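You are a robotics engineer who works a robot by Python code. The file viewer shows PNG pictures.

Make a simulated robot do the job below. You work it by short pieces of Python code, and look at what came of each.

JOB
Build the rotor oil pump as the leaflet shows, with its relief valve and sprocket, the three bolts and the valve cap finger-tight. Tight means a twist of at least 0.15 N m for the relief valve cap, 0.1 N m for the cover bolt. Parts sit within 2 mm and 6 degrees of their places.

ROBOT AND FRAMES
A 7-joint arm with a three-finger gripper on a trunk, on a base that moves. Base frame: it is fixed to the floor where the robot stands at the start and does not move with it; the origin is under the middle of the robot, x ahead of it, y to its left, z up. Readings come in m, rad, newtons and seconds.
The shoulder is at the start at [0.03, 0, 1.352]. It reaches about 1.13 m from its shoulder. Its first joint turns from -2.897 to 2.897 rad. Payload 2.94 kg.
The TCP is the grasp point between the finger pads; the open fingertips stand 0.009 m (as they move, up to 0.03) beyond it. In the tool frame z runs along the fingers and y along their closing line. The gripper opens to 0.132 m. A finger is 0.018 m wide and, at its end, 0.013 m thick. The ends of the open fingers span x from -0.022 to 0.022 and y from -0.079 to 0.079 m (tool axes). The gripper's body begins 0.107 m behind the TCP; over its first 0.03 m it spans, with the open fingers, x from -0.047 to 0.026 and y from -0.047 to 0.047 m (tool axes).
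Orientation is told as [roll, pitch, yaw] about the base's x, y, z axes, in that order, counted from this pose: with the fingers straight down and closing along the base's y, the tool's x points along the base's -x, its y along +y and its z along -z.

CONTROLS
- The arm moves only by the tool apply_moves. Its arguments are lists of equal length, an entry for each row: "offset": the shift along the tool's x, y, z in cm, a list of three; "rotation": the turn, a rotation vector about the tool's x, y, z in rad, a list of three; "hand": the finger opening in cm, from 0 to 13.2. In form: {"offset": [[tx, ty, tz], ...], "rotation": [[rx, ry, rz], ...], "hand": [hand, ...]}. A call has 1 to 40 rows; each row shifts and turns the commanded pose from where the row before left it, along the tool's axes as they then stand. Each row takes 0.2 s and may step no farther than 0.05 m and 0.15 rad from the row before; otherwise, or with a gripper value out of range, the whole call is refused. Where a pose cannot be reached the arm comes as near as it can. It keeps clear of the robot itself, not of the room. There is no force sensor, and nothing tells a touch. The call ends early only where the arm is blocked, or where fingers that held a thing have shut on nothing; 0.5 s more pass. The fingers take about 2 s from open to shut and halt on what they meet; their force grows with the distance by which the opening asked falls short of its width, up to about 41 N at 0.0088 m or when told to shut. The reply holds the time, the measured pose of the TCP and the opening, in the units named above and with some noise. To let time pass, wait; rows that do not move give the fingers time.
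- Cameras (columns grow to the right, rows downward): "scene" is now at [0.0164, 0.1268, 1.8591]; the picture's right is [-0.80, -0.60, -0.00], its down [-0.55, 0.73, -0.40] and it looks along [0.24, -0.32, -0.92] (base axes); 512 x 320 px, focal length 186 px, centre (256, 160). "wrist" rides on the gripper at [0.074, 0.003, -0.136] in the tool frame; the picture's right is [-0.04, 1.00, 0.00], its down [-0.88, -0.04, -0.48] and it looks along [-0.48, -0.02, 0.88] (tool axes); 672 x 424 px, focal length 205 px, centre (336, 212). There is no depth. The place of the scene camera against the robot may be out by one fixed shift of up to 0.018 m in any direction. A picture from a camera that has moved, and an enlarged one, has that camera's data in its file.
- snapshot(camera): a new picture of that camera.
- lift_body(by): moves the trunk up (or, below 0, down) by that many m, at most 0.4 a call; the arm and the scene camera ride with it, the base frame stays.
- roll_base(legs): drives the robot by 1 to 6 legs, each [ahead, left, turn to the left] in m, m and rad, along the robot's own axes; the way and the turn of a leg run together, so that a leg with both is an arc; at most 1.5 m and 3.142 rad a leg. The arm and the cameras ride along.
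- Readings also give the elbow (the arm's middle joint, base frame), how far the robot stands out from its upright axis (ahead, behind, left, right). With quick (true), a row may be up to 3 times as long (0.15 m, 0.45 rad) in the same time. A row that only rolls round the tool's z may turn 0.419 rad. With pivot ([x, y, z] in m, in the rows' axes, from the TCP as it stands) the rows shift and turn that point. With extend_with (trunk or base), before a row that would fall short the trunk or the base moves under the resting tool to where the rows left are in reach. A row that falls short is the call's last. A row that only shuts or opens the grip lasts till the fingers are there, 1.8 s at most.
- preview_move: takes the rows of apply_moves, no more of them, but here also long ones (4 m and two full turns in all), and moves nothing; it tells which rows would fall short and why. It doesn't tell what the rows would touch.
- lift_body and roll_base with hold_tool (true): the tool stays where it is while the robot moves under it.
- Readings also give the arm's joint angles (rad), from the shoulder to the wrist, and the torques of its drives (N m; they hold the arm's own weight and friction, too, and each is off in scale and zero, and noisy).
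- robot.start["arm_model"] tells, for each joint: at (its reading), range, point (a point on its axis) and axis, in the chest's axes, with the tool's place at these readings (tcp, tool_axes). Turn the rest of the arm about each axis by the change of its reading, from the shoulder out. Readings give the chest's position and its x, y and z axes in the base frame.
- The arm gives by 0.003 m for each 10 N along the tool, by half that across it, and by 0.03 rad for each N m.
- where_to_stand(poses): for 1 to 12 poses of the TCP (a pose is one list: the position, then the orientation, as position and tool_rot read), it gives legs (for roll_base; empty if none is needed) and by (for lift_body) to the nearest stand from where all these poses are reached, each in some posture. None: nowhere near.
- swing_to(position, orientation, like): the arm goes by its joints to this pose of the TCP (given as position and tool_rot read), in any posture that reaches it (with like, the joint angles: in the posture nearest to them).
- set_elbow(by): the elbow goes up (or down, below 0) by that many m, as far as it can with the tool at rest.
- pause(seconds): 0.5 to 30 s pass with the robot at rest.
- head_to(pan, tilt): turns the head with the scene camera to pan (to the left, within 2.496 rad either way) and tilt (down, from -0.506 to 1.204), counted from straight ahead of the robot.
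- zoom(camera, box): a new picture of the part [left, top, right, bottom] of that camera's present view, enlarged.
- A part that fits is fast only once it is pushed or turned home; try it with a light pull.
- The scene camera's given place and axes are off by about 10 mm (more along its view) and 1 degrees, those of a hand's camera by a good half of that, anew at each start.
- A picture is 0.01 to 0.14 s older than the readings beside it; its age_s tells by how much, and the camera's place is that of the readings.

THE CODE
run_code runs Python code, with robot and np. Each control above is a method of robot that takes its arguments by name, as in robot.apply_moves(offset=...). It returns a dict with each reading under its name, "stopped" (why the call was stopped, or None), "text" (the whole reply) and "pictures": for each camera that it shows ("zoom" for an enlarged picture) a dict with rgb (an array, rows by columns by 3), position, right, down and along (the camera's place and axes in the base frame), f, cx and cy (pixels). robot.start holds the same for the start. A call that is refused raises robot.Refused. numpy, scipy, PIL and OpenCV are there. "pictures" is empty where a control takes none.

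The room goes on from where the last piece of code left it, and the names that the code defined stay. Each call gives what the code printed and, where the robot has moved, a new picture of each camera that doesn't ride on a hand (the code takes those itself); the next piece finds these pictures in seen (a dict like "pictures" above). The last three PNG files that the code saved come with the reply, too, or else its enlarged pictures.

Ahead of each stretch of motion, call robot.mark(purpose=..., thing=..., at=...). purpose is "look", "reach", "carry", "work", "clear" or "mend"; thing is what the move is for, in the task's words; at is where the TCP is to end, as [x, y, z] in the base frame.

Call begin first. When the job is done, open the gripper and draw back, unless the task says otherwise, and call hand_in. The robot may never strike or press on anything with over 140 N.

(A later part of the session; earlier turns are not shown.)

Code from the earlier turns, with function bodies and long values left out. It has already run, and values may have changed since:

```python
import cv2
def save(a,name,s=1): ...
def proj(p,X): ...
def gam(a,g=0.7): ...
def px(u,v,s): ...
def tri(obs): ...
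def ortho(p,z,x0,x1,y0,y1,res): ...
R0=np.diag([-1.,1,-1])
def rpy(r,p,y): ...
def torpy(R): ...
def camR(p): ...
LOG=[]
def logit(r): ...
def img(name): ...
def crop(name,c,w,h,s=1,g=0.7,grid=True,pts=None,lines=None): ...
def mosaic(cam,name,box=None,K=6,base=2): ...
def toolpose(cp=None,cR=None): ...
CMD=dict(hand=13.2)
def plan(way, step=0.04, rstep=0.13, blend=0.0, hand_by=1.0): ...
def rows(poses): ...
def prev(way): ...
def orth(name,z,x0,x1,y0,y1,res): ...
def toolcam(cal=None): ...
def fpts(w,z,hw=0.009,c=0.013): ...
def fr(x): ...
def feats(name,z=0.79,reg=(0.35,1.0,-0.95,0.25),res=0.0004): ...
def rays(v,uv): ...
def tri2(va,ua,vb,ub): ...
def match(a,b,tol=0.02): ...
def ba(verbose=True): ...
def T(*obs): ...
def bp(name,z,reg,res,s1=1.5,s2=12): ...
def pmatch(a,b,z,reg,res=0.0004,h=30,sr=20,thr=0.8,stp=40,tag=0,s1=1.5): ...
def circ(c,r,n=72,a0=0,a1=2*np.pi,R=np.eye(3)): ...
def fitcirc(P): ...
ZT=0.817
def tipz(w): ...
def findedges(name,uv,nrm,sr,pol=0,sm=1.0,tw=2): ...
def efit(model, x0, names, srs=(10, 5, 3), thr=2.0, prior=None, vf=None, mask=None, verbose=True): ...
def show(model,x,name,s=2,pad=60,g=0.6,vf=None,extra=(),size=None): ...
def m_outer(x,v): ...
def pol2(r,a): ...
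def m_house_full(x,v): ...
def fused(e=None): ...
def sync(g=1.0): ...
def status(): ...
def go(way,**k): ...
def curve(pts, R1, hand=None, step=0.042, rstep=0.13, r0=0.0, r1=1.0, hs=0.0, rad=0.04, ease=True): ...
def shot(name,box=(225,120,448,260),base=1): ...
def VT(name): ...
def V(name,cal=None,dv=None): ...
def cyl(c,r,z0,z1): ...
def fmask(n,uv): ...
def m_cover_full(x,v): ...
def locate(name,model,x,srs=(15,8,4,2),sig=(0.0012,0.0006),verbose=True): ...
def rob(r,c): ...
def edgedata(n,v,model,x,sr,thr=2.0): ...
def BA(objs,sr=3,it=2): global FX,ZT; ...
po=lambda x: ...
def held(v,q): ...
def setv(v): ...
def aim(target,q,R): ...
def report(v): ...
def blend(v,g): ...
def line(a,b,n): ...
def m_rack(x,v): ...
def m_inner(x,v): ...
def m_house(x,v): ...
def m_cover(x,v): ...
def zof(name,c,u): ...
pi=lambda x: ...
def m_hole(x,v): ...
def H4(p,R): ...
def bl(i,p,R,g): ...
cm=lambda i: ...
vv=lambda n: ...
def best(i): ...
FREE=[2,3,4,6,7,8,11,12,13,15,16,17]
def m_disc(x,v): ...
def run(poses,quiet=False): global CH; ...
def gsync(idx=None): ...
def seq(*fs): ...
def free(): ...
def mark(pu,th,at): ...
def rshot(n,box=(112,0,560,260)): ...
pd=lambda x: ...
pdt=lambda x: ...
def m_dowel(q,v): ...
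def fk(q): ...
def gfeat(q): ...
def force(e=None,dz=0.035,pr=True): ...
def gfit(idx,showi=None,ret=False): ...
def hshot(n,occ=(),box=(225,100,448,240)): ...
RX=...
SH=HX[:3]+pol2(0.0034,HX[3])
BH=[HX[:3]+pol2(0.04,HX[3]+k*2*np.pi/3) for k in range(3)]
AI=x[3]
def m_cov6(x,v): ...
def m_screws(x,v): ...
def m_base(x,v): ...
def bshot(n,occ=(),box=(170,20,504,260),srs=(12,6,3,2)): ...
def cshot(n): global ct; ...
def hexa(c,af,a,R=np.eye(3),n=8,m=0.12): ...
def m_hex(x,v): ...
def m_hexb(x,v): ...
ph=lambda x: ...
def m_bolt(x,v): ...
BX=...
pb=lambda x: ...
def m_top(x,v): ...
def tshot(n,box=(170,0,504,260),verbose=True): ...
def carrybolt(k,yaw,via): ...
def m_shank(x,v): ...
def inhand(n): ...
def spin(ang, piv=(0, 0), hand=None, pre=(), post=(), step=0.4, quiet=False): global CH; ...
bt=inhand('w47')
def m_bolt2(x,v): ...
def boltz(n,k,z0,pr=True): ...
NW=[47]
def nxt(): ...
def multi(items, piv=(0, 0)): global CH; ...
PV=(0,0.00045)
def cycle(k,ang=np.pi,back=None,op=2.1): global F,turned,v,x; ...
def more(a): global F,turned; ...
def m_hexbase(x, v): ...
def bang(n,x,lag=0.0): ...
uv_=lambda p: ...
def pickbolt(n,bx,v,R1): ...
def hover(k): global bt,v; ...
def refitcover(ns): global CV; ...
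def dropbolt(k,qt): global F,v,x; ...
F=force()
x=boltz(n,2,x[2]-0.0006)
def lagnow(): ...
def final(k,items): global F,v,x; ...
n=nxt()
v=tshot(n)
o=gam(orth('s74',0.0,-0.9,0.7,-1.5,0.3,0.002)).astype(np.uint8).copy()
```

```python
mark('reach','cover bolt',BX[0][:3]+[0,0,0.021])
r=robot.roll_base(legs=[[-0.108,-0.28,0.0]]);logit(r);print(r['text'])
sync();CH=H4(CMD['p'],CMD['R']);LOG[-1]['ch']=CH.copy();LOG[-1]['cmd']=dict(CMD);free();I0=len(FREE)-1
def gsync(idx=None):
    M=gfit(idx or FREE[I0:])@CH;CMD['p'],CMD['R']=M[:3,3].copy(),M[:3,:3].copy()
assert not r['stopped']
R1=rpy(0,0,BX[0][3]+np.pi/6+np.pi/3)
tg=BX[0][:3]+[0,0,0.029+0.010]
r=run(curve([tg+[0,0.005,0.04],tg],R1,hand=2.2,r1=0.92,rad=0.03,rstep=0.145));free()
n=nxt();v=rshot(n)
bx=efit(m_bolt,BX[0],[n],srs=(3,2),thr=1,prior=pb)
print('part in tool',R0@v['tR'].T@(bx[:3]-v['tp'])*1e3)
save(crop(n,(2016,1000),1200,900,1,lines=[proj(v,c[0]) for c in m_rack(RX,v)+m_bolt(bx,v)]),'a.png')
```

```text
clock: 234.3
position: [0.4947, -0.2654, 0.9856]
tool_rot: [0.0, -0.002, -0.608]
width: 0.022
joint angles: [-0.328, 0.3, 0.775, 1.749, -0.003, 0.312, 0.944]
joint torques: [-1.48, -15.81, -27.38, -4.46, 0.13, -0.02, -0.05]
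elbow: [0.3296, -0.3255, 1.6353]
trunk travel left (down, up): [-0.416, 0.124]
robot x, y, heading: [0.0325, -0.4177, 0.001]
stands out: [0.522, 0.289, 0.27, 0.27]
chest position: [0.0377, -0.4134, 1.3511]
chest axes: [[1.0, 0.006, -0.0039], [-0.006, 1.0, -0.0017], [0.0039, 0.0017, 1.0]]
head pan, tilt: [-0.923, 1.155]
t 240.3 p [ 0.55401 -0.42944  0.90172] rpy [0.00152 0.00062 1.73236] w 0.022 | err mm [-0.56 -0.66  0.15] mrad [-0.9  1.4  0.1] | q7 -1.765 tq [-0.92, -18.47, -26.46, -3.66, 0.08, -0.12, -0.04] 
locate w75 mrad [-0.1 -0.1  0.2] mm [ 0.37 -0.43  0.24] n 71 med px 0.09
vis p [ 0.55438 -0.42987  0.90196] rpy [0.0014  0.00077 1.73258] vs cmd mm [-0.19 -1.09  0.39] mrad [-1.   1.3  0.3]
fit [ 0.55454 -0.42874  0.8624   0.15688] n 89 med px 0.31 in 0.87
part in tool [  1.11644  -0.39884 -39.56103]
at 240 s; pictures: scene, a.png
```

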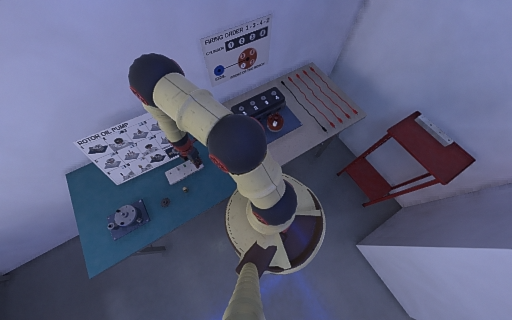

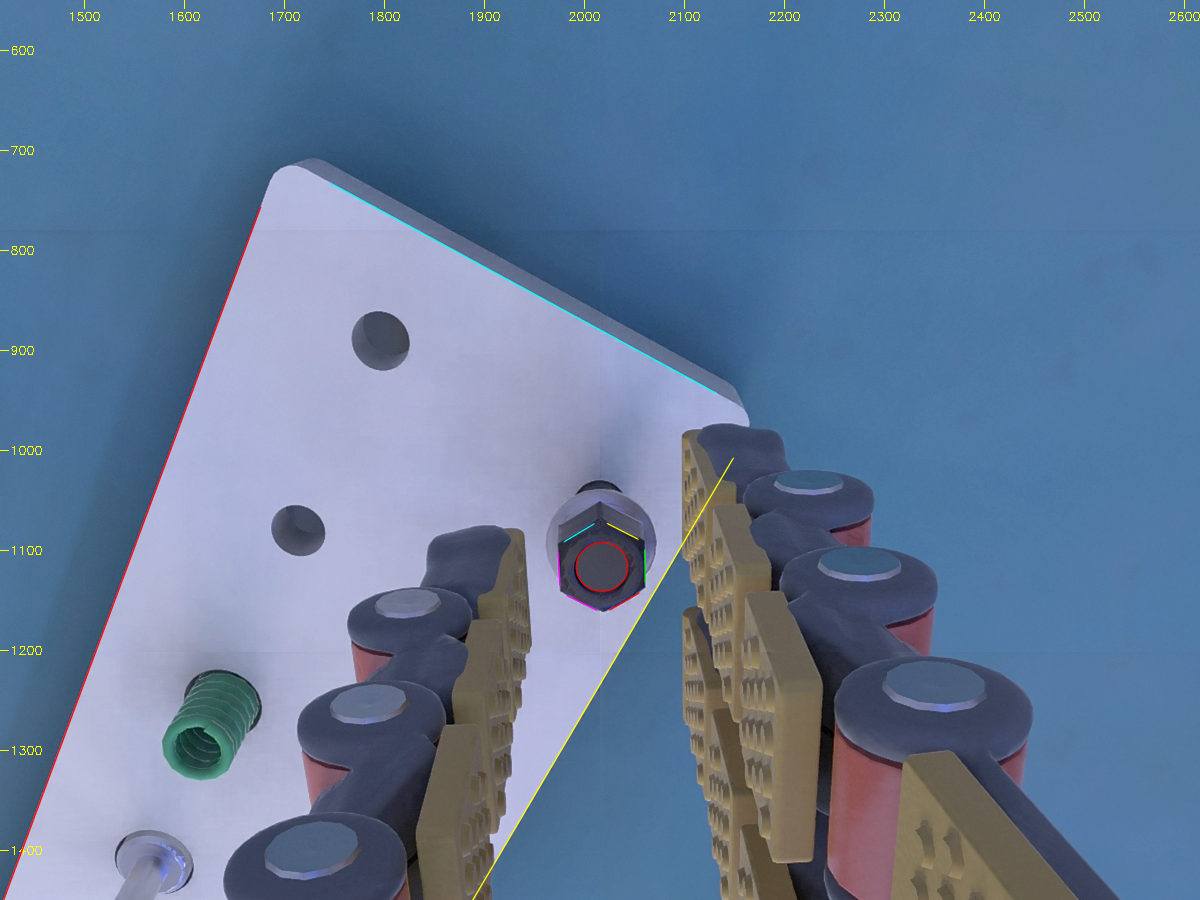

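```python
v,qd=pickbolt(nxt(),bx,v,R1)
assert 0.011<LOG[-1]['width']<0.0135 and np.linalg.norm(qd[:2])<0.002
R1=carrybolt(0,3.53,[0.60,-0.12,0.98])
hover(0);print(LOG[-1]['joint angles'])
```

```text
t 242.8 p [ 0.55453 -0.42871  0.88405] rpy [ 0.0015  -0.00033  1.7336 ] w 0.012 | err mm [-0.54  0.15 -0.05] mrad [0.1 1.5 1.3] | q7 -1.766 tq [0.09, -19.33, -26.19, -3.18, 0.33, -0.03, -0.13] 
pushes with N [-0.1 -0.2  0.2] twist -0.05 dtau [ 0.56 -0.43  0.24  0.14  0.11 -0.01 -0.05]
locate w76 mrad [-0.1 -0.1  0. ] mm [ 0.26 -0.3   0.09] n 64 med px 0.04
vis p [ 0.55479 -0.42901  0.88414] rpy [ 0.00146 -0.00023  1.73363] vs cmd mm [-0.28 -0.15  0.04] mrad [-0.   1.5  1.3]
fit [ 0.55419 -0.42886  0.8624   0.17211] n 88 med px 0.47 in 0.58
part in tool [  0.23743   0.52861 -21.73679]
t 249.6 p [ 0.61606 -0.0467   0.95554] rpy [ 0.00197 -0.00004 -2.75691] w 0.0117 | err mm [-1.66  1.04 -0.54] mrad [-1.8 -0.7 -3.7] | q7 -2.937 tq [-0.82, -24.07, -32.71, -7.18, 0.1, 0.06, -0.05] 
locate w77 mrad [ 0.5 -0.3 -0.4] mm [1.17 0.05 0.42] n 218 med px 0.35
vis p [ 0.61723 -0.04665  0.95596] rpy [ 0.00158  0.00039 -2.75735] vs cmd mm [-0.49  1.09 -0.12] mrad [-1.3 -1.  -4.2]
fit [ 0.00026  0.00051 -0.02174 -0.53743] n 89 med px 0.69 in 0.62
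straight tip - hole [-0.46219  1.01936 19.87796]
[-0.581, 0.745, 0.555, 1.204, 0.0, 0.632, -2.937]
at 250 s; pictures: scene, b.png, a.png
```

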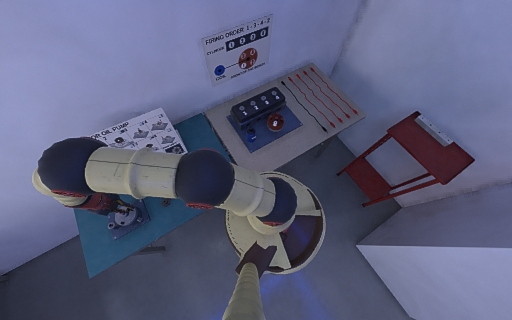

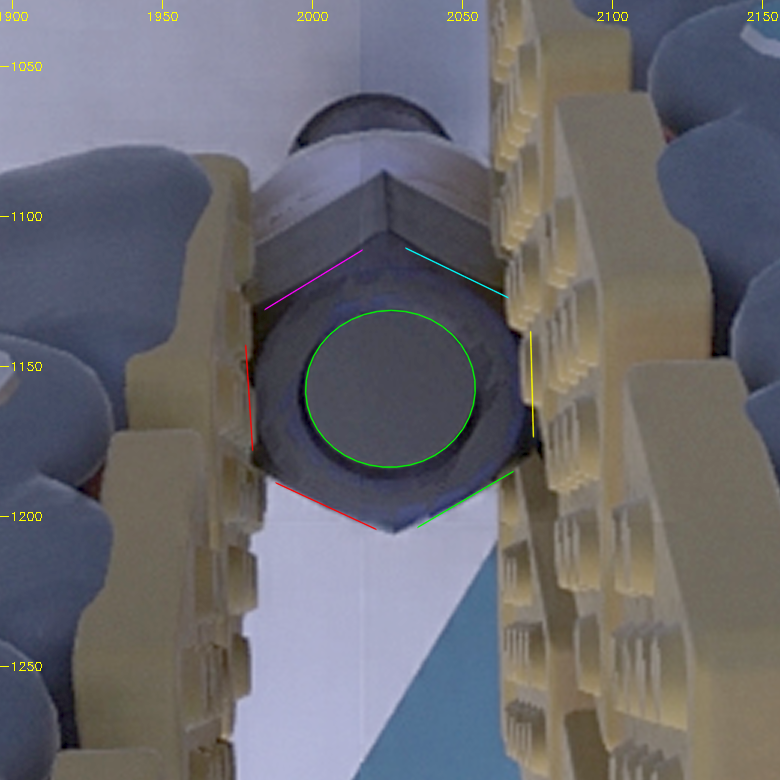

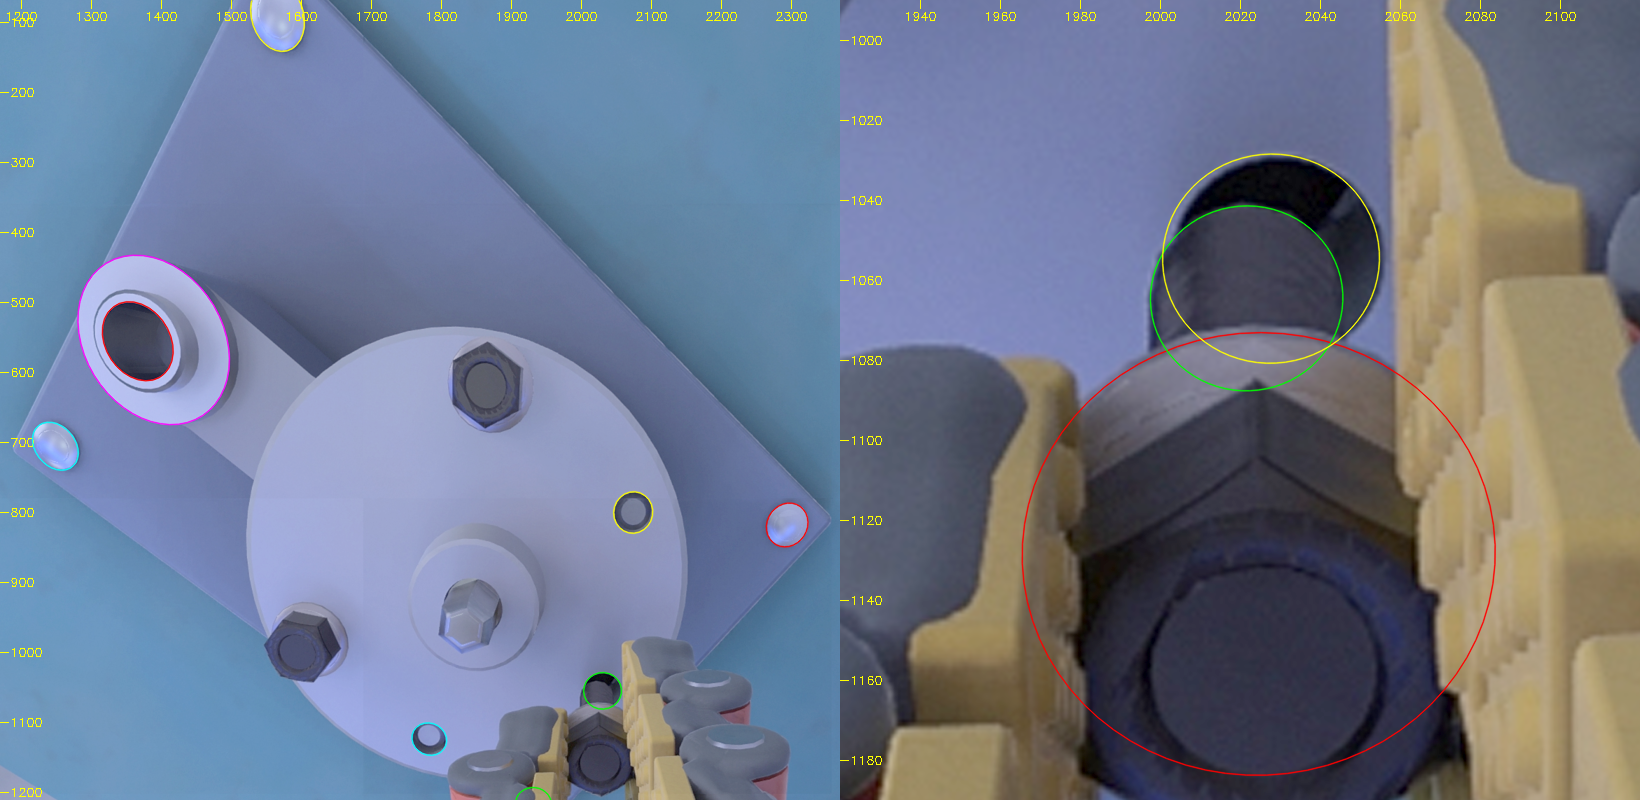

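```python
hb=efit(m_disc,np.r_[SH+[0,0,0.032],0.013],['w77','w59','w62'],srs=(4,2),thr=1);print('hub',(hb[:3]-SH)*1e3,'dist',np.linalg.norm((hb[:3]-BH[0])[:2]))
dropbolt(0,bt[:3]-[0.0001,0,0.041])
```

```text
fit [ 0.63053 -0.0143   0.9057   0.01297] n 114 med px 0.26 in 0.96
hub [-0.15126 -0.20638 32.36133] dist 0.036353453851716296
t 250.9 p [ 0.61655 -0.04766  0.94895] rpy [ 0.00105 -0.00235 -2.7473 ] w 0.0117 | err mm [-1.18  0.48  0.87] mrad [-1.9  1.8  5.9] | q7 -2.946 tq [-1.04, -24.36, -32.2, -7.06, 0.2, -0.14, -0.04] 
pushes with N [ 0.1  0.4 -0.4] twist 0.04 dtau [-0.56 -0.35  0.12  0.17 -0.02 -0.12  0.04]
t 252.2 p [ 0.61605 -0.04844  0.93463] rpy [ 0.00317  0.00124 -2.74925] w 0.0117 | err mm [-1.63 -0.54  1.55] mrad [-2.5 -2.4  3.9] | q7 -2.944 tq [-0.72, -23.33, -30.26, -5.84, 0.32, 0.82, -0.08] 
pushes with N [-2.5 -1.   0.7] twist -0.00 dtau [-0.24  0.74  1.83  1.22  0.1   0.84 -0.  ]
t 253.0 p [ 0.61732 -0.04728  0.9279 ] rpy [ 0.0008   0.00234 -2.74996] w 0.012 | err mm [-0.34  0.51  3.02] mrad [ 0.1 -2.5  3.2] | q7 -2.946 tq [-0.19, -22.4, -27.83, -4.87, 0.06, 1.43, -0.07] 
pushes with N [-3.4 -3.1  0.3] twist 0.01 dtau [ 0.29  1.73  4.17  2.12 -0.16  1.45  0.01]
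locate w78 mrad [-0.   0.4  0.4] mm [ 0.25 -0.56 -0.49] n 192 med px 0.36
vis p [ 0.61757 -0.04784  0.92741] rpy [ 0.00067  0.00197 -2.74956] vs cmd mm [-0.09 -0.05  2.53] mrad [ 0.1 -2.1  3.6]
tip - hole [ 0.04654 -0.04614 -8.66781]
flange gap 5.54 side 0.01 in tool [  0.11   0.48 -21.53] angle in hand 0.127
at 253 s; pictures: scene, a.png
```

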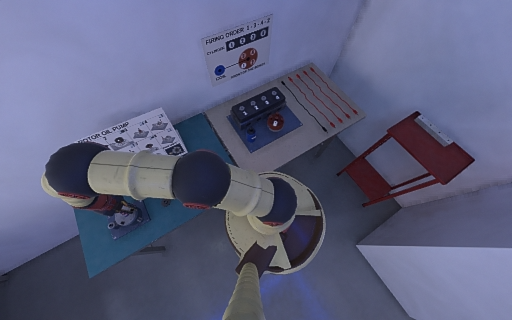

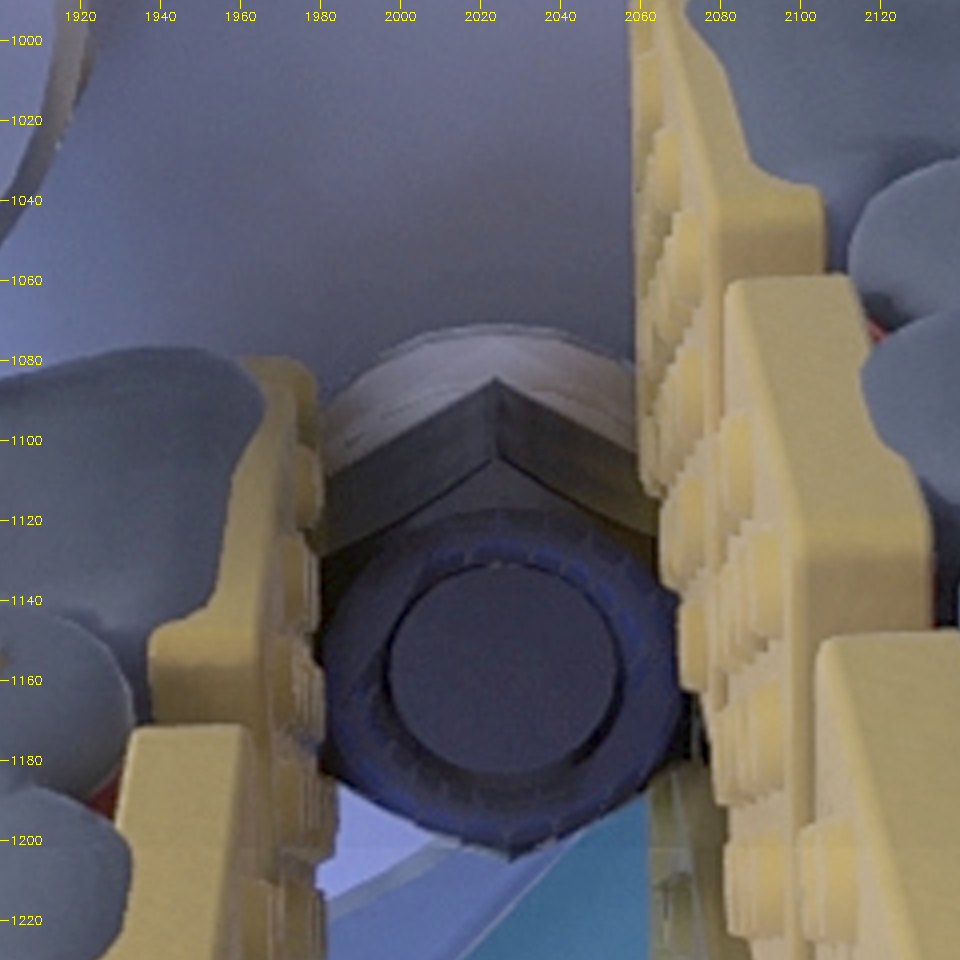

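```python
mark('work','cover bolt',BH[0]+[0,0,0.049]);A3=2*np.pi/3
multi([('d',np.array([0.0004,0.0003,0.0003])),('r',A3,0.36)],PV);F=force();turned=A3
n=nxt();v=tshot(n,verbose=False);x=boltz(n,0,x[2]-0.0004);y=bang(n,x)
save(crop(n,(2020,1150),700,600,1.5),'b.png')
def cycle0(ang=A3,grip=0.55,rs=0.36):
    global F,x,v,turned
    zt=x[2]-0.0003+0.0212;up=0.9375-CMD['p'][2];dn=zt-0.9375
    d=np.r_[np.clip(-F[:2]*0.00005,-3e-4,3e-4),0];Z=np.array([0,0,1.])
    multi([('h',1.9),('d',Z*up),('r',-A3,0.4189),('d',d-Z*0.002),('d',Z*(dn+0.003)),('d',-Z*0.001),('h',grip),('r',ang,rs)],PV);F=force();turned+=ang
    n=nxt();v=tshot(n,verbose=False);print('turns %.2f'%(turned/2/np.pi),end=' ');x=boltz(n,0,x[2]-0.0006*ang/np.pi)
    save(show(m_bolt2,x,n,s=4,size=(220,220)),'a.png')
```

```text
t 254.8 p [ 0.61749 -0.04754  0.92676] rpy [0.00188 0.00386 1.43546] w 0.012 | err mm [-1.19  0.42  1.58] mrad [-3.6  2.4 -0.2] | q7 -0.845 tq [-1.94, -23.5, -30.45, -6.27, 0.66, -0.13, -0.09] 
pushes with N [-1.2  2.1 -2.5] twist -0.01 dtau [-1.46  0.76  1.65  0.79  0.44 -0.11 -0.01]
vis p [ 0.61816 -0.04829  0.92669] rpy [0.00143 0.0042  1.43595] vs cmd mm [-0.51 -0.33  1.51] mrad [-4.   2.   0.3]
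flange gap 4.90 side 0.10 in tool [ -0.     0.52 -21.44] angle in hand -0.025
w79 bolt angle 1.428 lag -0.008
at 255 s; pictures: scene, b.png
```

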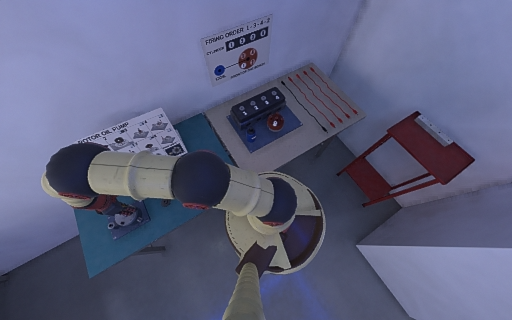

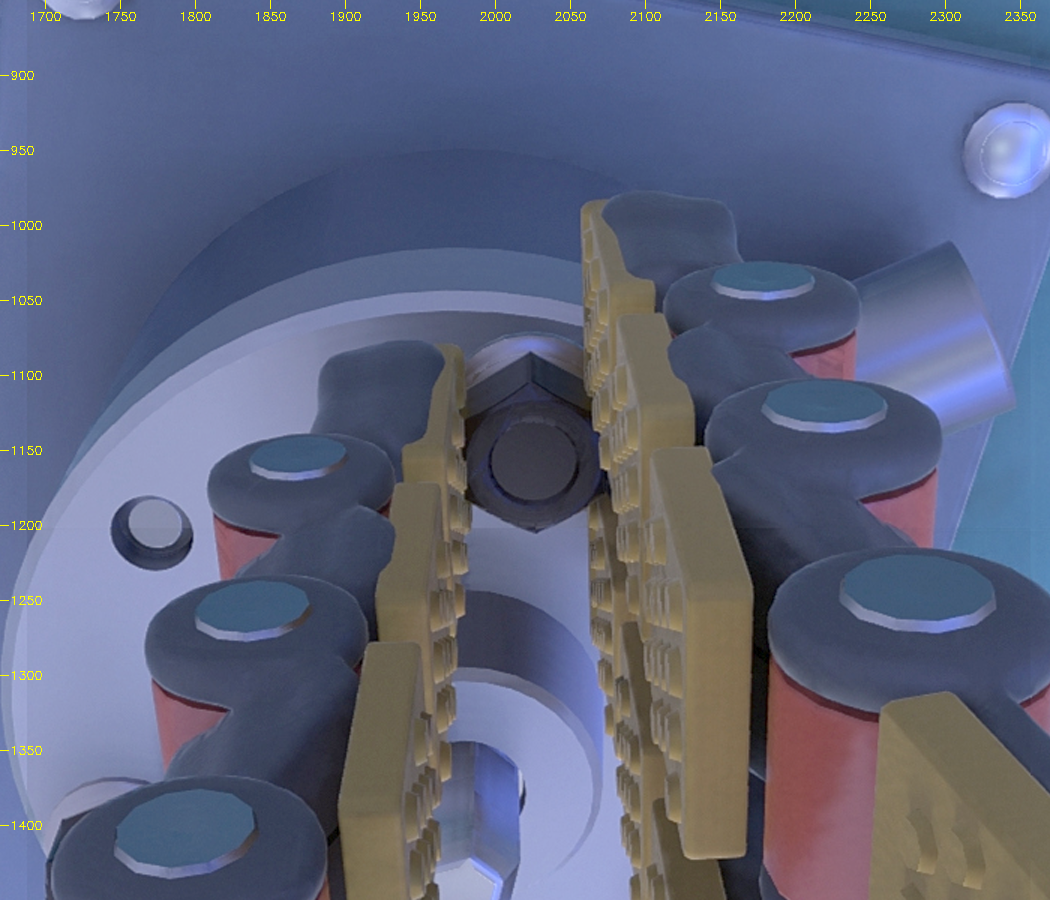

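```python
def lagnow():
    n='w%d'%NW[0];y=bang(n,x);return y[3]+np.pi/6-torpy(V(n)['tR'])[2]
for i in range(3):
    cycle0();lg=lagnow()
    if abs(lg)>0.09 or np.linalg.norm(F)>13 or LOG[-1]['stopped']: break
```

```text
t 259.9 p [ 0.61678 -0.04892  0.92651] rpy [0.00301 0.00433 1.43076] w 0.0129 | err mm [-1.95 -0.85  0.37] mrad [-3.9  3.6 -4.8] | q7 -0.846 tq [1.56, -24.74, -33.83, -8.21, -0.16, -0.91, -0.14] 
pushes with N [ 3.8 -0.5 -1.2] twist -0.06 dtau [ 2.04 -0.5  -1.77 -1.18 -0.38 -0.89 -0.06]
vis p [ 0.6174  -0.04902  0.92659] rpy [0.00247 0.00436 1.43163] vs cmd mm [-1.33 -0.95  0.44] mrad [-4.  3. -4.]
turns 0.67 flange gap 4.47 side 0.36 in tool [  0.83   0.11 -21.77] angle in hand -0.053
w80 bolt angle 1.411 lag -0.021
t 264.9 p [ 0.61705 -0.04849  0.92653] rpy [ 0.00049 -0.00508  1.4361 ] w 0.0121 | err mm [-1.49 -0.45  0.81] mrad [ 5.1 -0.2  0.5] | q7 -0.862 tq [3.23, -24.12, -30.67, -5.76, -0.28, 0.66, -0.06] 
pushes with N [ 0.2 -4.6  1. ] twist 0.02 dtau [ 3.71  0.03  1.36  1.25 -0.5   0.68  0.02]
vis p [ 0.61806 -0.04857  0.92663] rpy [-0.00001 -0.00503  1.43651] vs cmd mm [-0.49 -0.52  0.91] mrad [ 5.  -0.7  0.9]
turns 1.00 flange gap 4.07 side 0.13 in tool [  0.09   0.52 -22.21] angle in hand -0.044
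w81 bolt angle 1.423 lag -0.014
t 270.3 p [ 0.6182  -0.04779  0.92613] rpy [ 0.00362 -0.00048  1.43892] w 0.0127 | err mm [-0.33  0.03  0.82] mrad [1.  3.5 3.3] | q7 -0.859 tq [2.62, -25.13, -34.6, -8.32, -0.18, -0.23, -0.13] 
pushes with N [ 2.4 -2.2  2.3] twist -0.05 dtau [ 3.1  -0.91 -2.56 -1.3  -0.4  -0.21 -0.05]
vis p [ 0.61794 -0.04792  0.92581] rpy [ 0.00358 -0.00024  1.43914] vs cmd mm [-0.59 -0.11  0.49] mrad [0.7 3.5 3.5]
turns 1.33 flange gap 3.59 side 0.02 in tool [ -0.43   0.13 -21.87] angle in hand 0.007
w82 bolt angle 1.458 lag 0.019
at 270 s; pictures: scene, a.png
```

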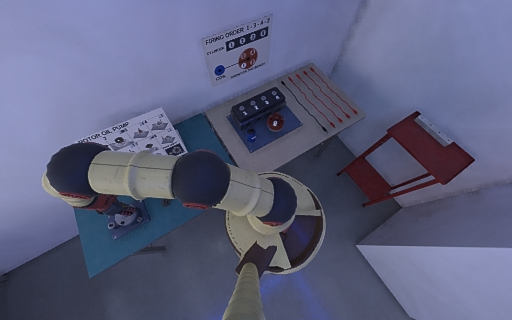

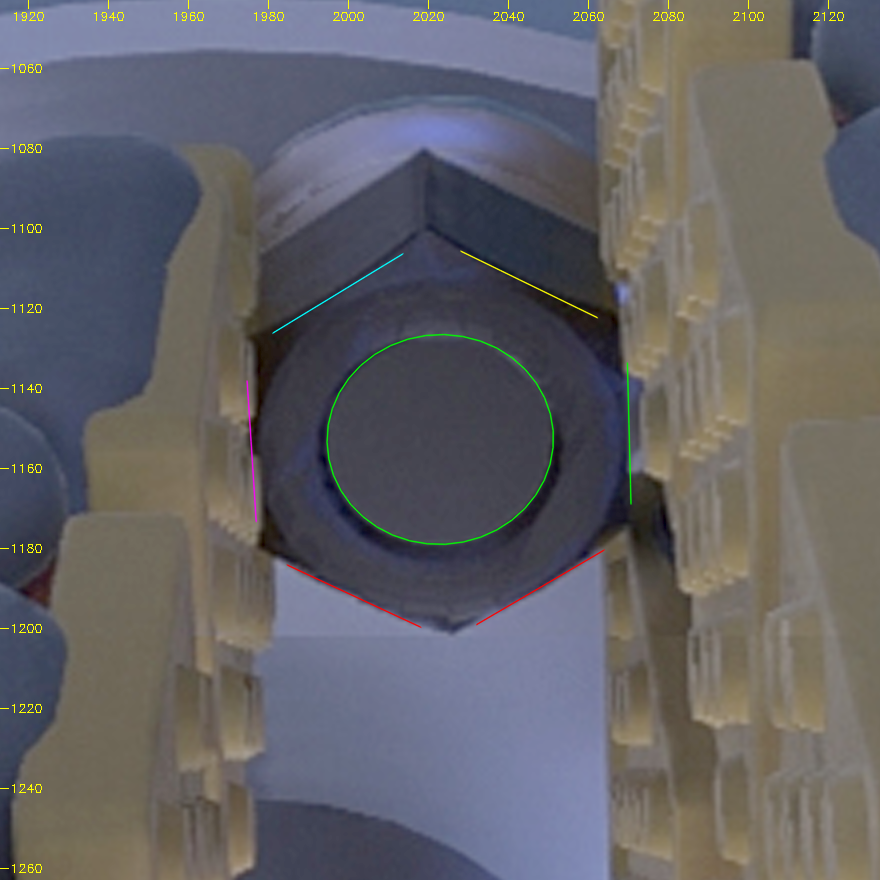

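```python
for i in range(8):
    cycle0();lg=lagnow()
    if abs(lg)>0.1 or np.linalg.norm(F)>14 or LOG[-1]['stopped'] or x[2]-BH[0][2]-0.027<0.0002: break
```

```text
t 275.6 p [ 0.61755 -0.04695  0.92536] rpy [ 0.00075 -0.00253  1.4355 ] w 0.0127 | err mm [-0.87  0.76  0.52] mrad [ 2.6  0.4 -0.1] | q7 -0.855 tq [1.4, -25.4, -32.75, -6.86, -0.2, 0.58, -0.07] 
pushes with N [-0.2 -3.2  3.6] twist 0.01 dtau [ 1.88 -1.24 -0.74  0.14 -0.42  0.6   0.01]
vis p [ 0.6179  -0.04755  0.92501] rpy [ 0.00038 -0.00217  1.436  ] vs cmd mm [-0.51  0.16  0.18] mrad [2.2 0.1 0.4]
turns 1.67 flange gap 3.24 side 0.01 in tool [ -0.84   0.1  -21.43] angle in hand 0.025
w83 bolt angle 1.465 lag 0.029
t 280.6 p [ 0.61778 -0.04815  0.92391] rpy [ 0.00061 -0.00257  1.43528] w 0.0122 | err mm [-0.64 -0.6  -0.56] mrad [ 2.6  0.3 -0.3] | q7 -0.853 tq [-2.15, -24.79, -33.16, -7.04, 0.86, 0.76, -0.05] 
pushes with N [-3.8  1.5  4.1] twist 0.03 dtau [-1.67 -0.62 -1.17 -0.06  0.64  0.78  0.03]
vis p [ 0.61805 -0.04859  0.92392] rpy [ 0.00027 -0.00235  1.4358 ] vs cmd mm [-0.37 -1.04 -0.56] mrad [ 2.4 -0.   0.2]
turns 2.00 flange gap 2.86 side 0.11 in tool [  0.17   0.49 -20.72] angle in hand 0.013
w84 bolt angle 1.453 lag 0.017
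t 285.9 p [ 0.61759 -0.04885  0.92376] rpy [0.00145 0.001   1.4321 ] w 0.0122 | err mm [-1.03 -1.23 -0.34] mrad [-0.8  1.6 -3.5] | q7 -0.846 tq [-1.1, -26.58, -34.19, -7.31, 0.54, 0.69, -0.1] 
pushes with N [-2.8  0.1  6.1] twist -0.02 dtau [-0.62 -2.4  -2.18 -0.31  0.32  0.71 -0.02]
vis p [ 0.61812 -0.0486   0.92385] rpy [0.00099 0.00092 1.43296] vs cmd mm [-0.5  -0.98 -0.25] mrad [-0.8  1.1 -2.6]
turns 2.33 flange gap 2.48 side 0.06 in tool [  0.24   0.49 -21.03] angle in hand -0.004
w85 bolt angle 1.441 lag 0.008
t 291.0 p [ 0.6177  -0.04892  0.92366] rpy [ 0.00273 -0.00063  1.43159] w 0.0122 | err mm [-1.05 -1.29 -0.07] mrad [ 1.   2.6 -4. ] | q7 -0.848 tq [-1.44, -26.18, -34.04, -7.05, 0.34, 1.08, -0.14] 
pushes with N [-3.4 -1.   7. ] twist -0.06 dtau [-0.96 -2.01 -2.05 -0.07  0.12  1.1  -0.06]
vis p [ 0.61818 -0.0486   0.92351] rpy [ 0.00236 -0.00063  1.43221] vs cmd mm [-0.57 -0.98 -0.21] mrad [ 1.   2.3 -3.4]
turns 2.67 flange gap 1.94 side -0.01 in tool [  0.2    0.46 -21.24] angle in hand -0.029
w86 bolt angle 1.426 lag -0.006
t 296.4 p [ 0.61786 -0.04812  0.92283] rpy [ 0.00243 -0.00098  1.43211] w 0.0122 | err mm [-1.07 -0.55 -0.35] mrad [ 1.3  2.3 -3.5] | q7 -0.852 tq [2.71, -26.43, -35.2, -8.51, -0.23, -1.03, -0.1] 
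pushes with N [ 4.5 -1.2  0.8] twist -0.02 dtau [ 3.19 -2.21 -3.18 -1.51 -0.45 -1.01 -0.02]
vis p [ 0.61825 -0.04849  0.9227 ] rpy [ 0.00218 -0.00073  1.43235] vs cmd mm [-0.68 -0.92 -0.48] mrad [ 1.   2.1 -3.3]
turns 3.00 flange gap 1.38 side 0.05 in tool [  0.08   0.57 -20.97] angle in hand -0.017
w87 bolt angle 1.419 lag -0.013
t 301.5 p [ 0.61773 -0.04933  0.9225 ] rpy [0.0006  0.00566 1.43223] w 0.0126 | err mm [-0.97 -1.82 -0.13] mrad [-5.5  1.4 -3.4] | q7 -0.841 tq [-2.13, -25.52, -35.55, -9.15, 0.72, -1.52, -0.15] 
pushes with N [ 2.5  4.9 -1.2] twist -0.07 dtau [-1.65 -1.26 -3.54 -2.15  0.5  -1.5  -0.07]
vis p [ 0.61756 -0.04952  0.92248] rpy [0.0005  0.00583 1.43269] vs cmd mm [-1.14 -2.01 -0.15] mrad [-5.7  1.3 -2.9]
turns 3.33 flange gap 1.42 side 0.12 in tool [  1.33   0.14 -20.71] angle in hand -0.062
w88 bolt angle 1.396 lag -0.037
t 306.7 p [ 0.61794 -0.0483   0.924  ] rpy [-0.00208 -0.00252  1.43559] w 0.0121 | err mm [-0.64 -0.54  1.34] mrad [ 2.2 -2.4 -0. ] | q7 -0.853 tq [1.02, -23.34, -30.95, -6.4, 0.03, 0.78, -0.13] 
pushes with N [-1.2 -2.6  1.4] twist -0.05 dtau [ 1.5   0.83  1.04  0.58 -0.19  0.8  -0.05]
vis p [ 0.61802 -0.0485   0.92394] rpy [-0.00209 -0.0023   1.43542] vs cmd mm [-0.55 -0.74  1.28] mrad [ 2.  -2.4 -0.2]
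turns 3.67 flange gap 0.83 side 0.13 in tool [  0.08   0.52 -22.76] angle in hand -0.066
w89 bolt angle 1.421 lag -0.015
t 311.9 p [ 0.61825 -0.04784  0.92213] rpy [ 0.0006  -0.00167  1.43639] w 0.0129 | err mm [-0.39 -0.21  0.06] mrad [1.7 0.4 0.8] | q7 -0.855 tq [-2.45, -25.06, -32.6, -7.0, 0.36, 0.34, -0.02] 
pushes with N [-1.9  0.8  2.4] twist 0.06 dtau [-1.97 -0.87 -0.61 -0.02  0.14  0.36  0.06]
vis p [ 0.61787 -0.04792  0.92232] rpy [ 0.00051 -0.00156  1.43703] vs cmd mm [-0.77 -0.29  0.25] mrad [1.6 0.3 1.4]
turns 4.00 flange gap 0.08 side -0.00 in tool [ -0.46   0.1  -21.9 ] angle in hand 0.017
w90 bolt angle 1.469 lag 0.032
at 312 s; pictures: scene, a.png
```

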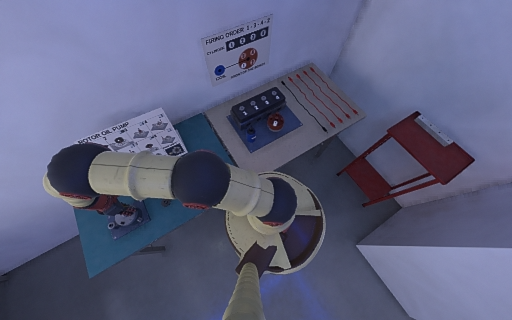

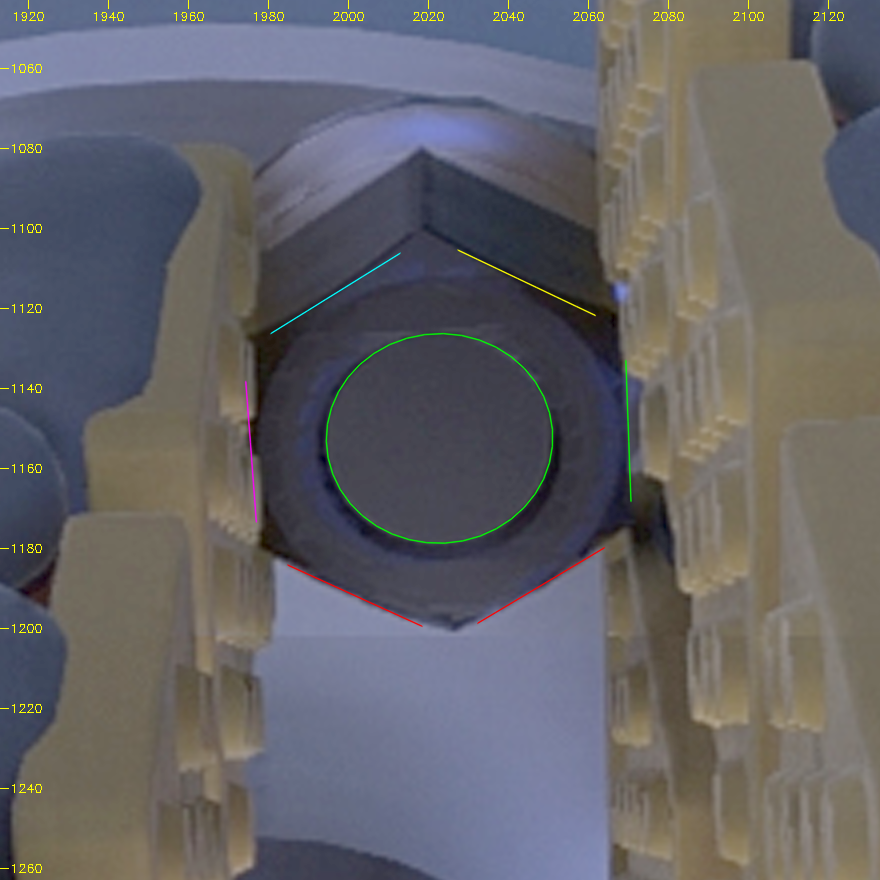

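```python
y=final(0,[('r',0.26,0.14)])
```

```text
t 312.6 p [ 0.61842 -0.04792  0.92277] rpy [-0.00211 -0.00212  1.18239] w 0.0134 | err mm [-0.19 -0.18  0.7 ] mrad [ 1.2 -2.8  6.8] | q7 -0.595 tq [-2.08, -24.19, -30.69, -6.01, 0.5, 0.68, -0.06] 
pushes with N [-3.   0.4  1.3] twist 0.02 dtau [-1.6   0.    1.3   0.97  0.28  0.7   0.02]
vis p [ 0.61824 -0.04785  0.92248] rpy [-0.00213 -0.00194  1.18277] vs cmd mm [-0.37 -0.1   0.41] mrad [ 1.  -2.7  7.2]
flange gap 0.45 side -0.00 in tool [ -0.68   0.36 -21.68] angle in hand 0.060
w91 bolt angle 1.299 lag 0.116
at 313 s; pictures: scene, a.png
```

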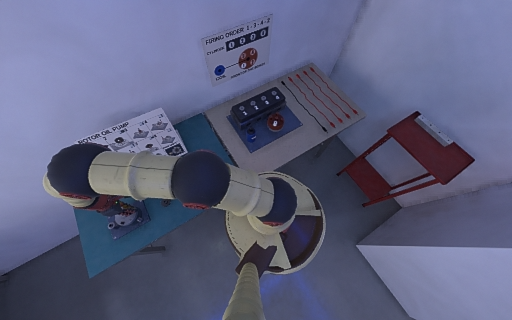

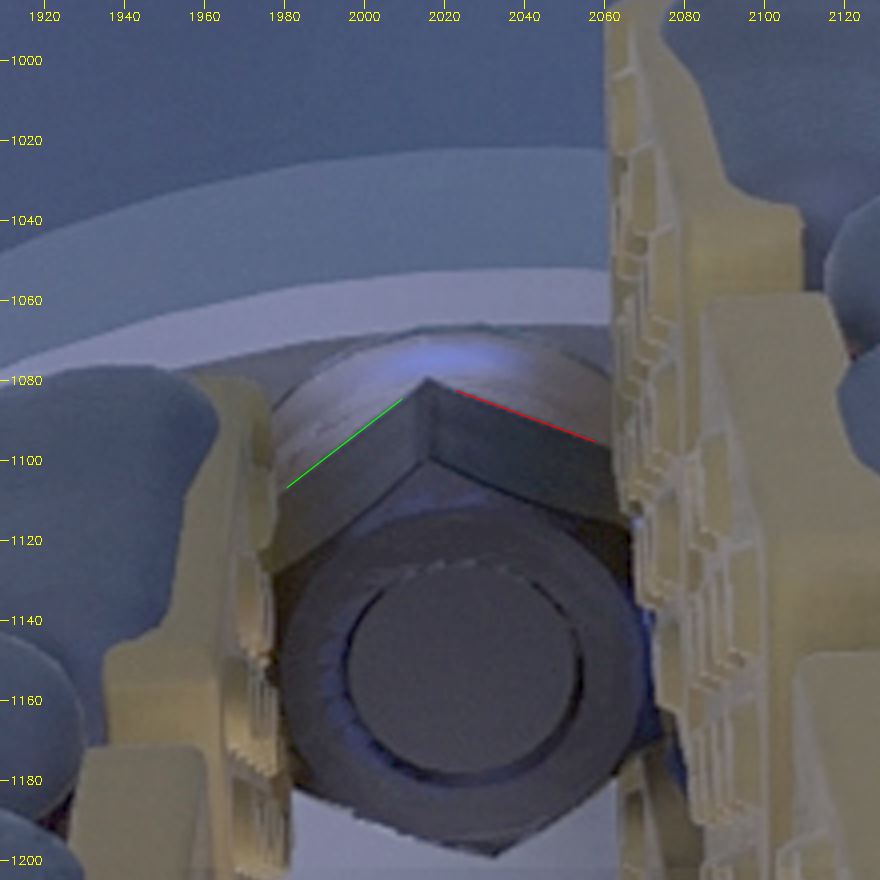

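```python
y=final(0,[('h',1.9),('r',-0.3),('d',np.array([0.0002,-0.0006,-0.0003])),('h',0.2),('r',0.36,0.13)])
```

```text
t 315.9 p [ 0.61753 -0.04767  0.92217] rpy [-0.002   -0.00252  1.12717] w 0.0117 | err mm [-1.26  0.69  0.4 ] mrad [ 1.4 -2.9 11.6] | q7 -0.545 tq [3.23, -24.05, -32.79, -7.92, 0.1, -0.53, 0.13] 
pushes with N [ 2.9 -1.2 -1. ] twist 0.21 dtau [ 3.71  0.14 -0.8  -0.94 -0.12 -0.51  0.21]
vis p [ 0.61804 -0.04866  0.92197] rpy [-0.00241 -0.00217  1.12736] vs cmd mm [-0.75 -0.29  0.2 ] mrad [ 0.9 -3.1 11.8]
flange gap 0.40 side 0.12 in tool [  0.12   0.63 -21.23] angle in hand -0.023
w92 bolt angle 1.147 lag 0.020
at 316 s; pictures: scene, a.png
```

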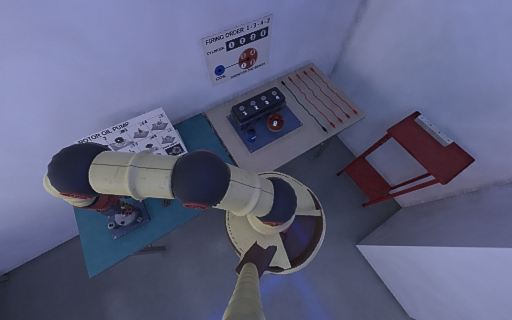

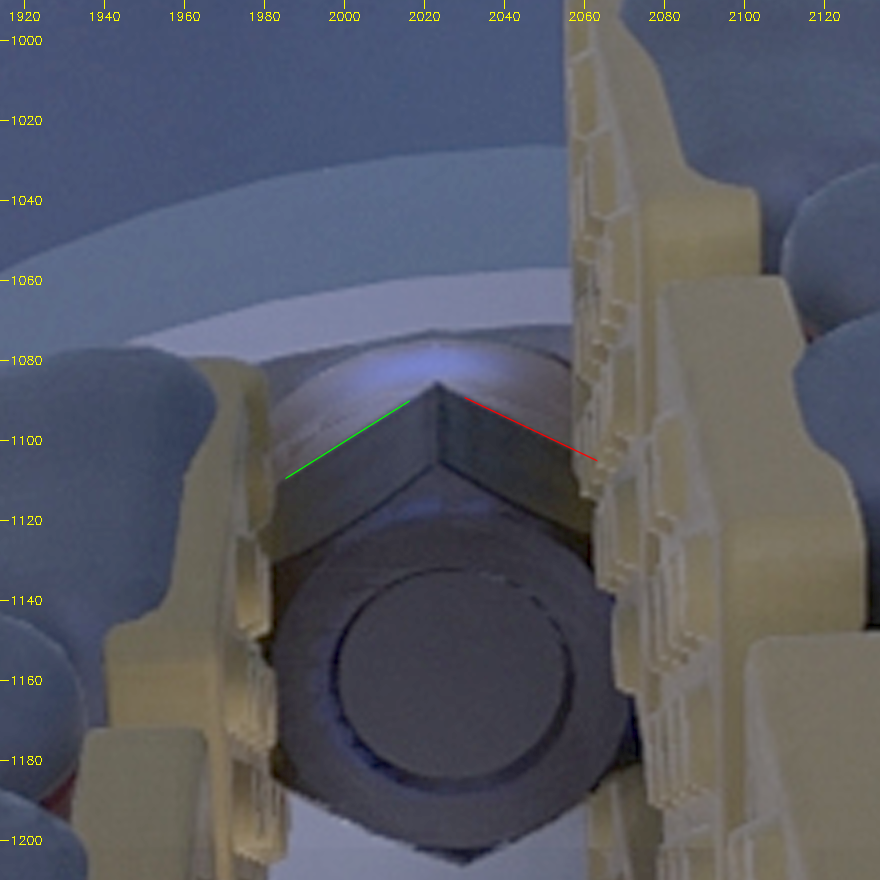

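```python
y=final(0,[('h',1.9),('r',-0.95),('d',np.array([0.0,0.0002,0.0])),('h',0.2),('r',0.16,0.1)])
```

```text
t 319.4 p [ 0.61821 -0.0475   0.92317] rpy [ 0.00161 -0.0002   1.92016] w 0.0122 | err mm [-0.6   0.32  1.4 ] mrad [-0.4  1.6 14.6] | q7 -1.339 tq [1.51, -23.51, -31.15, -6.46, 0.3, 0.77, 0.28] 
pushes with N [-1.6 -2.   1.5] twist 0.36 dtau [1.99 0.73 0.89 0.56 0.08 0.79 0.36]
vis p [ 0.61867 -0.04883  0.92304] rpy [ 0.00126 -0.0002   1.92015] vs cmd mm [-0.15 -1.01  1.27] mrad [-0.2  1.3 14.5]
flange gap 0.29 side 0.07 in tool [  0.81   0.78 -22.4 ] angle in hand 0.114
w93 bolt angle 2.131 lag 0.211
at 319 s; pictures: scene, a.png
```

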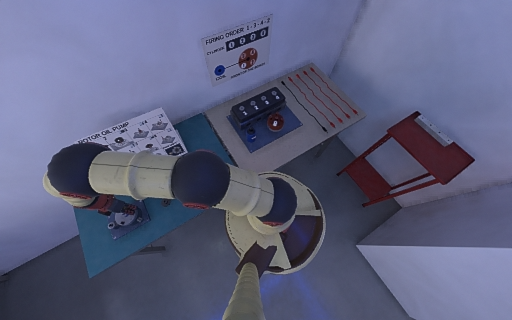

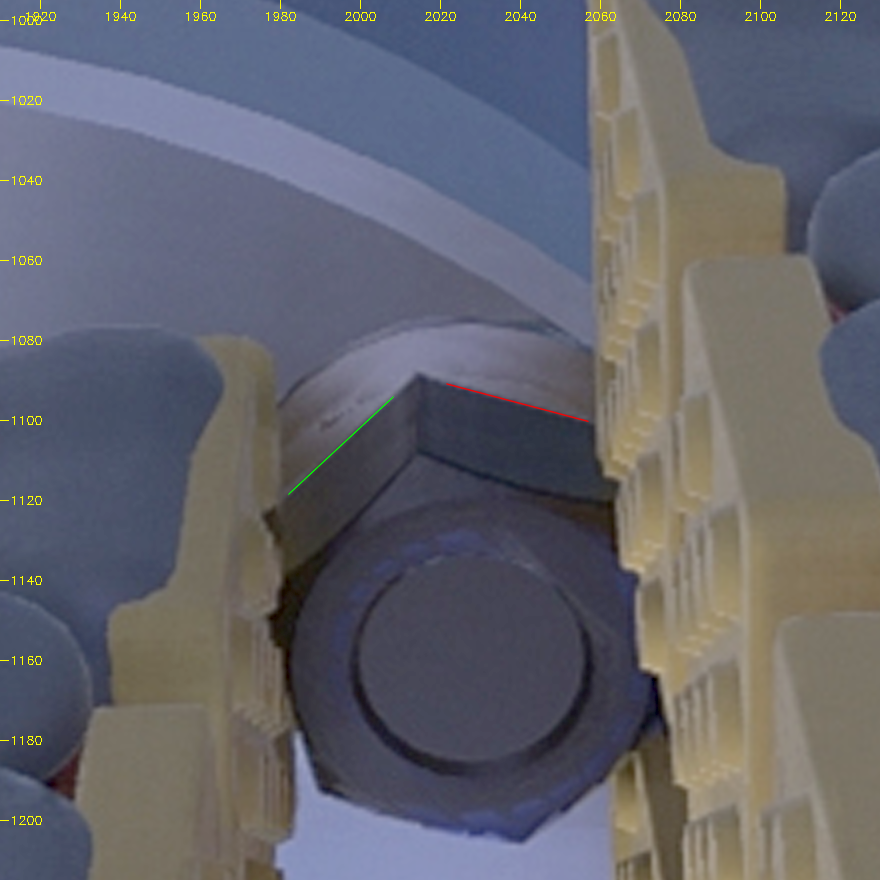

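```python
FILLED=[0,1,2]
X,e=T(('w10',1252,572),('w11',2840,910),('w6',3060,835));print(X,e)
ims=[gam(orth(n,X[2],X[0]-0.032,X[0]+0.032,X[1]-0.032,X[1]+0.032,0.00012),0.55)[:530,:530] for n in('w6','w10','w11')]
Xc,e=T(('w6',2495,797),('w11',2588,263));print(Xc,e)
im2=[gam(orth(n,ZT+0.014,Xc[0]-0.032,Xc[0]+0.032,Xc[1]-0.032,Xc[1]+0.032,0.00012),0.55)[:530,:530] for n in('w6','w42','w11')]
save(np.vstack([np.hstack(ims),np.hstack(im2)]),'a.png')
hx=efit(m_hex,np.r_[SH+[0,0.0,0.049],AI+np.pi/2,0.0072],['w77','w62','w59'],srs=(3,2),thr=1,prior=ph);print((hx[:3]-SH)*1e3)
save(np.hstack([show(m_hex,hx,n,s=4,size=(130,130)) for n in('w77','w62','w59')]),'b.png')
```

```text
[ 0.55404 -0.16691  0.83299] [0.00014 0.00021 0.00032]
[ 0.51421 -0.28499  0.85418] [0.0001 0.0001]
fit [ 0.63059 -0.0141   0.92234  1.18584  0.00692] n 145 med px 0.54 in 0.68
[-0.08501  0.00273 49.00032]
at 319 s; pictures: a.png, b.png
```

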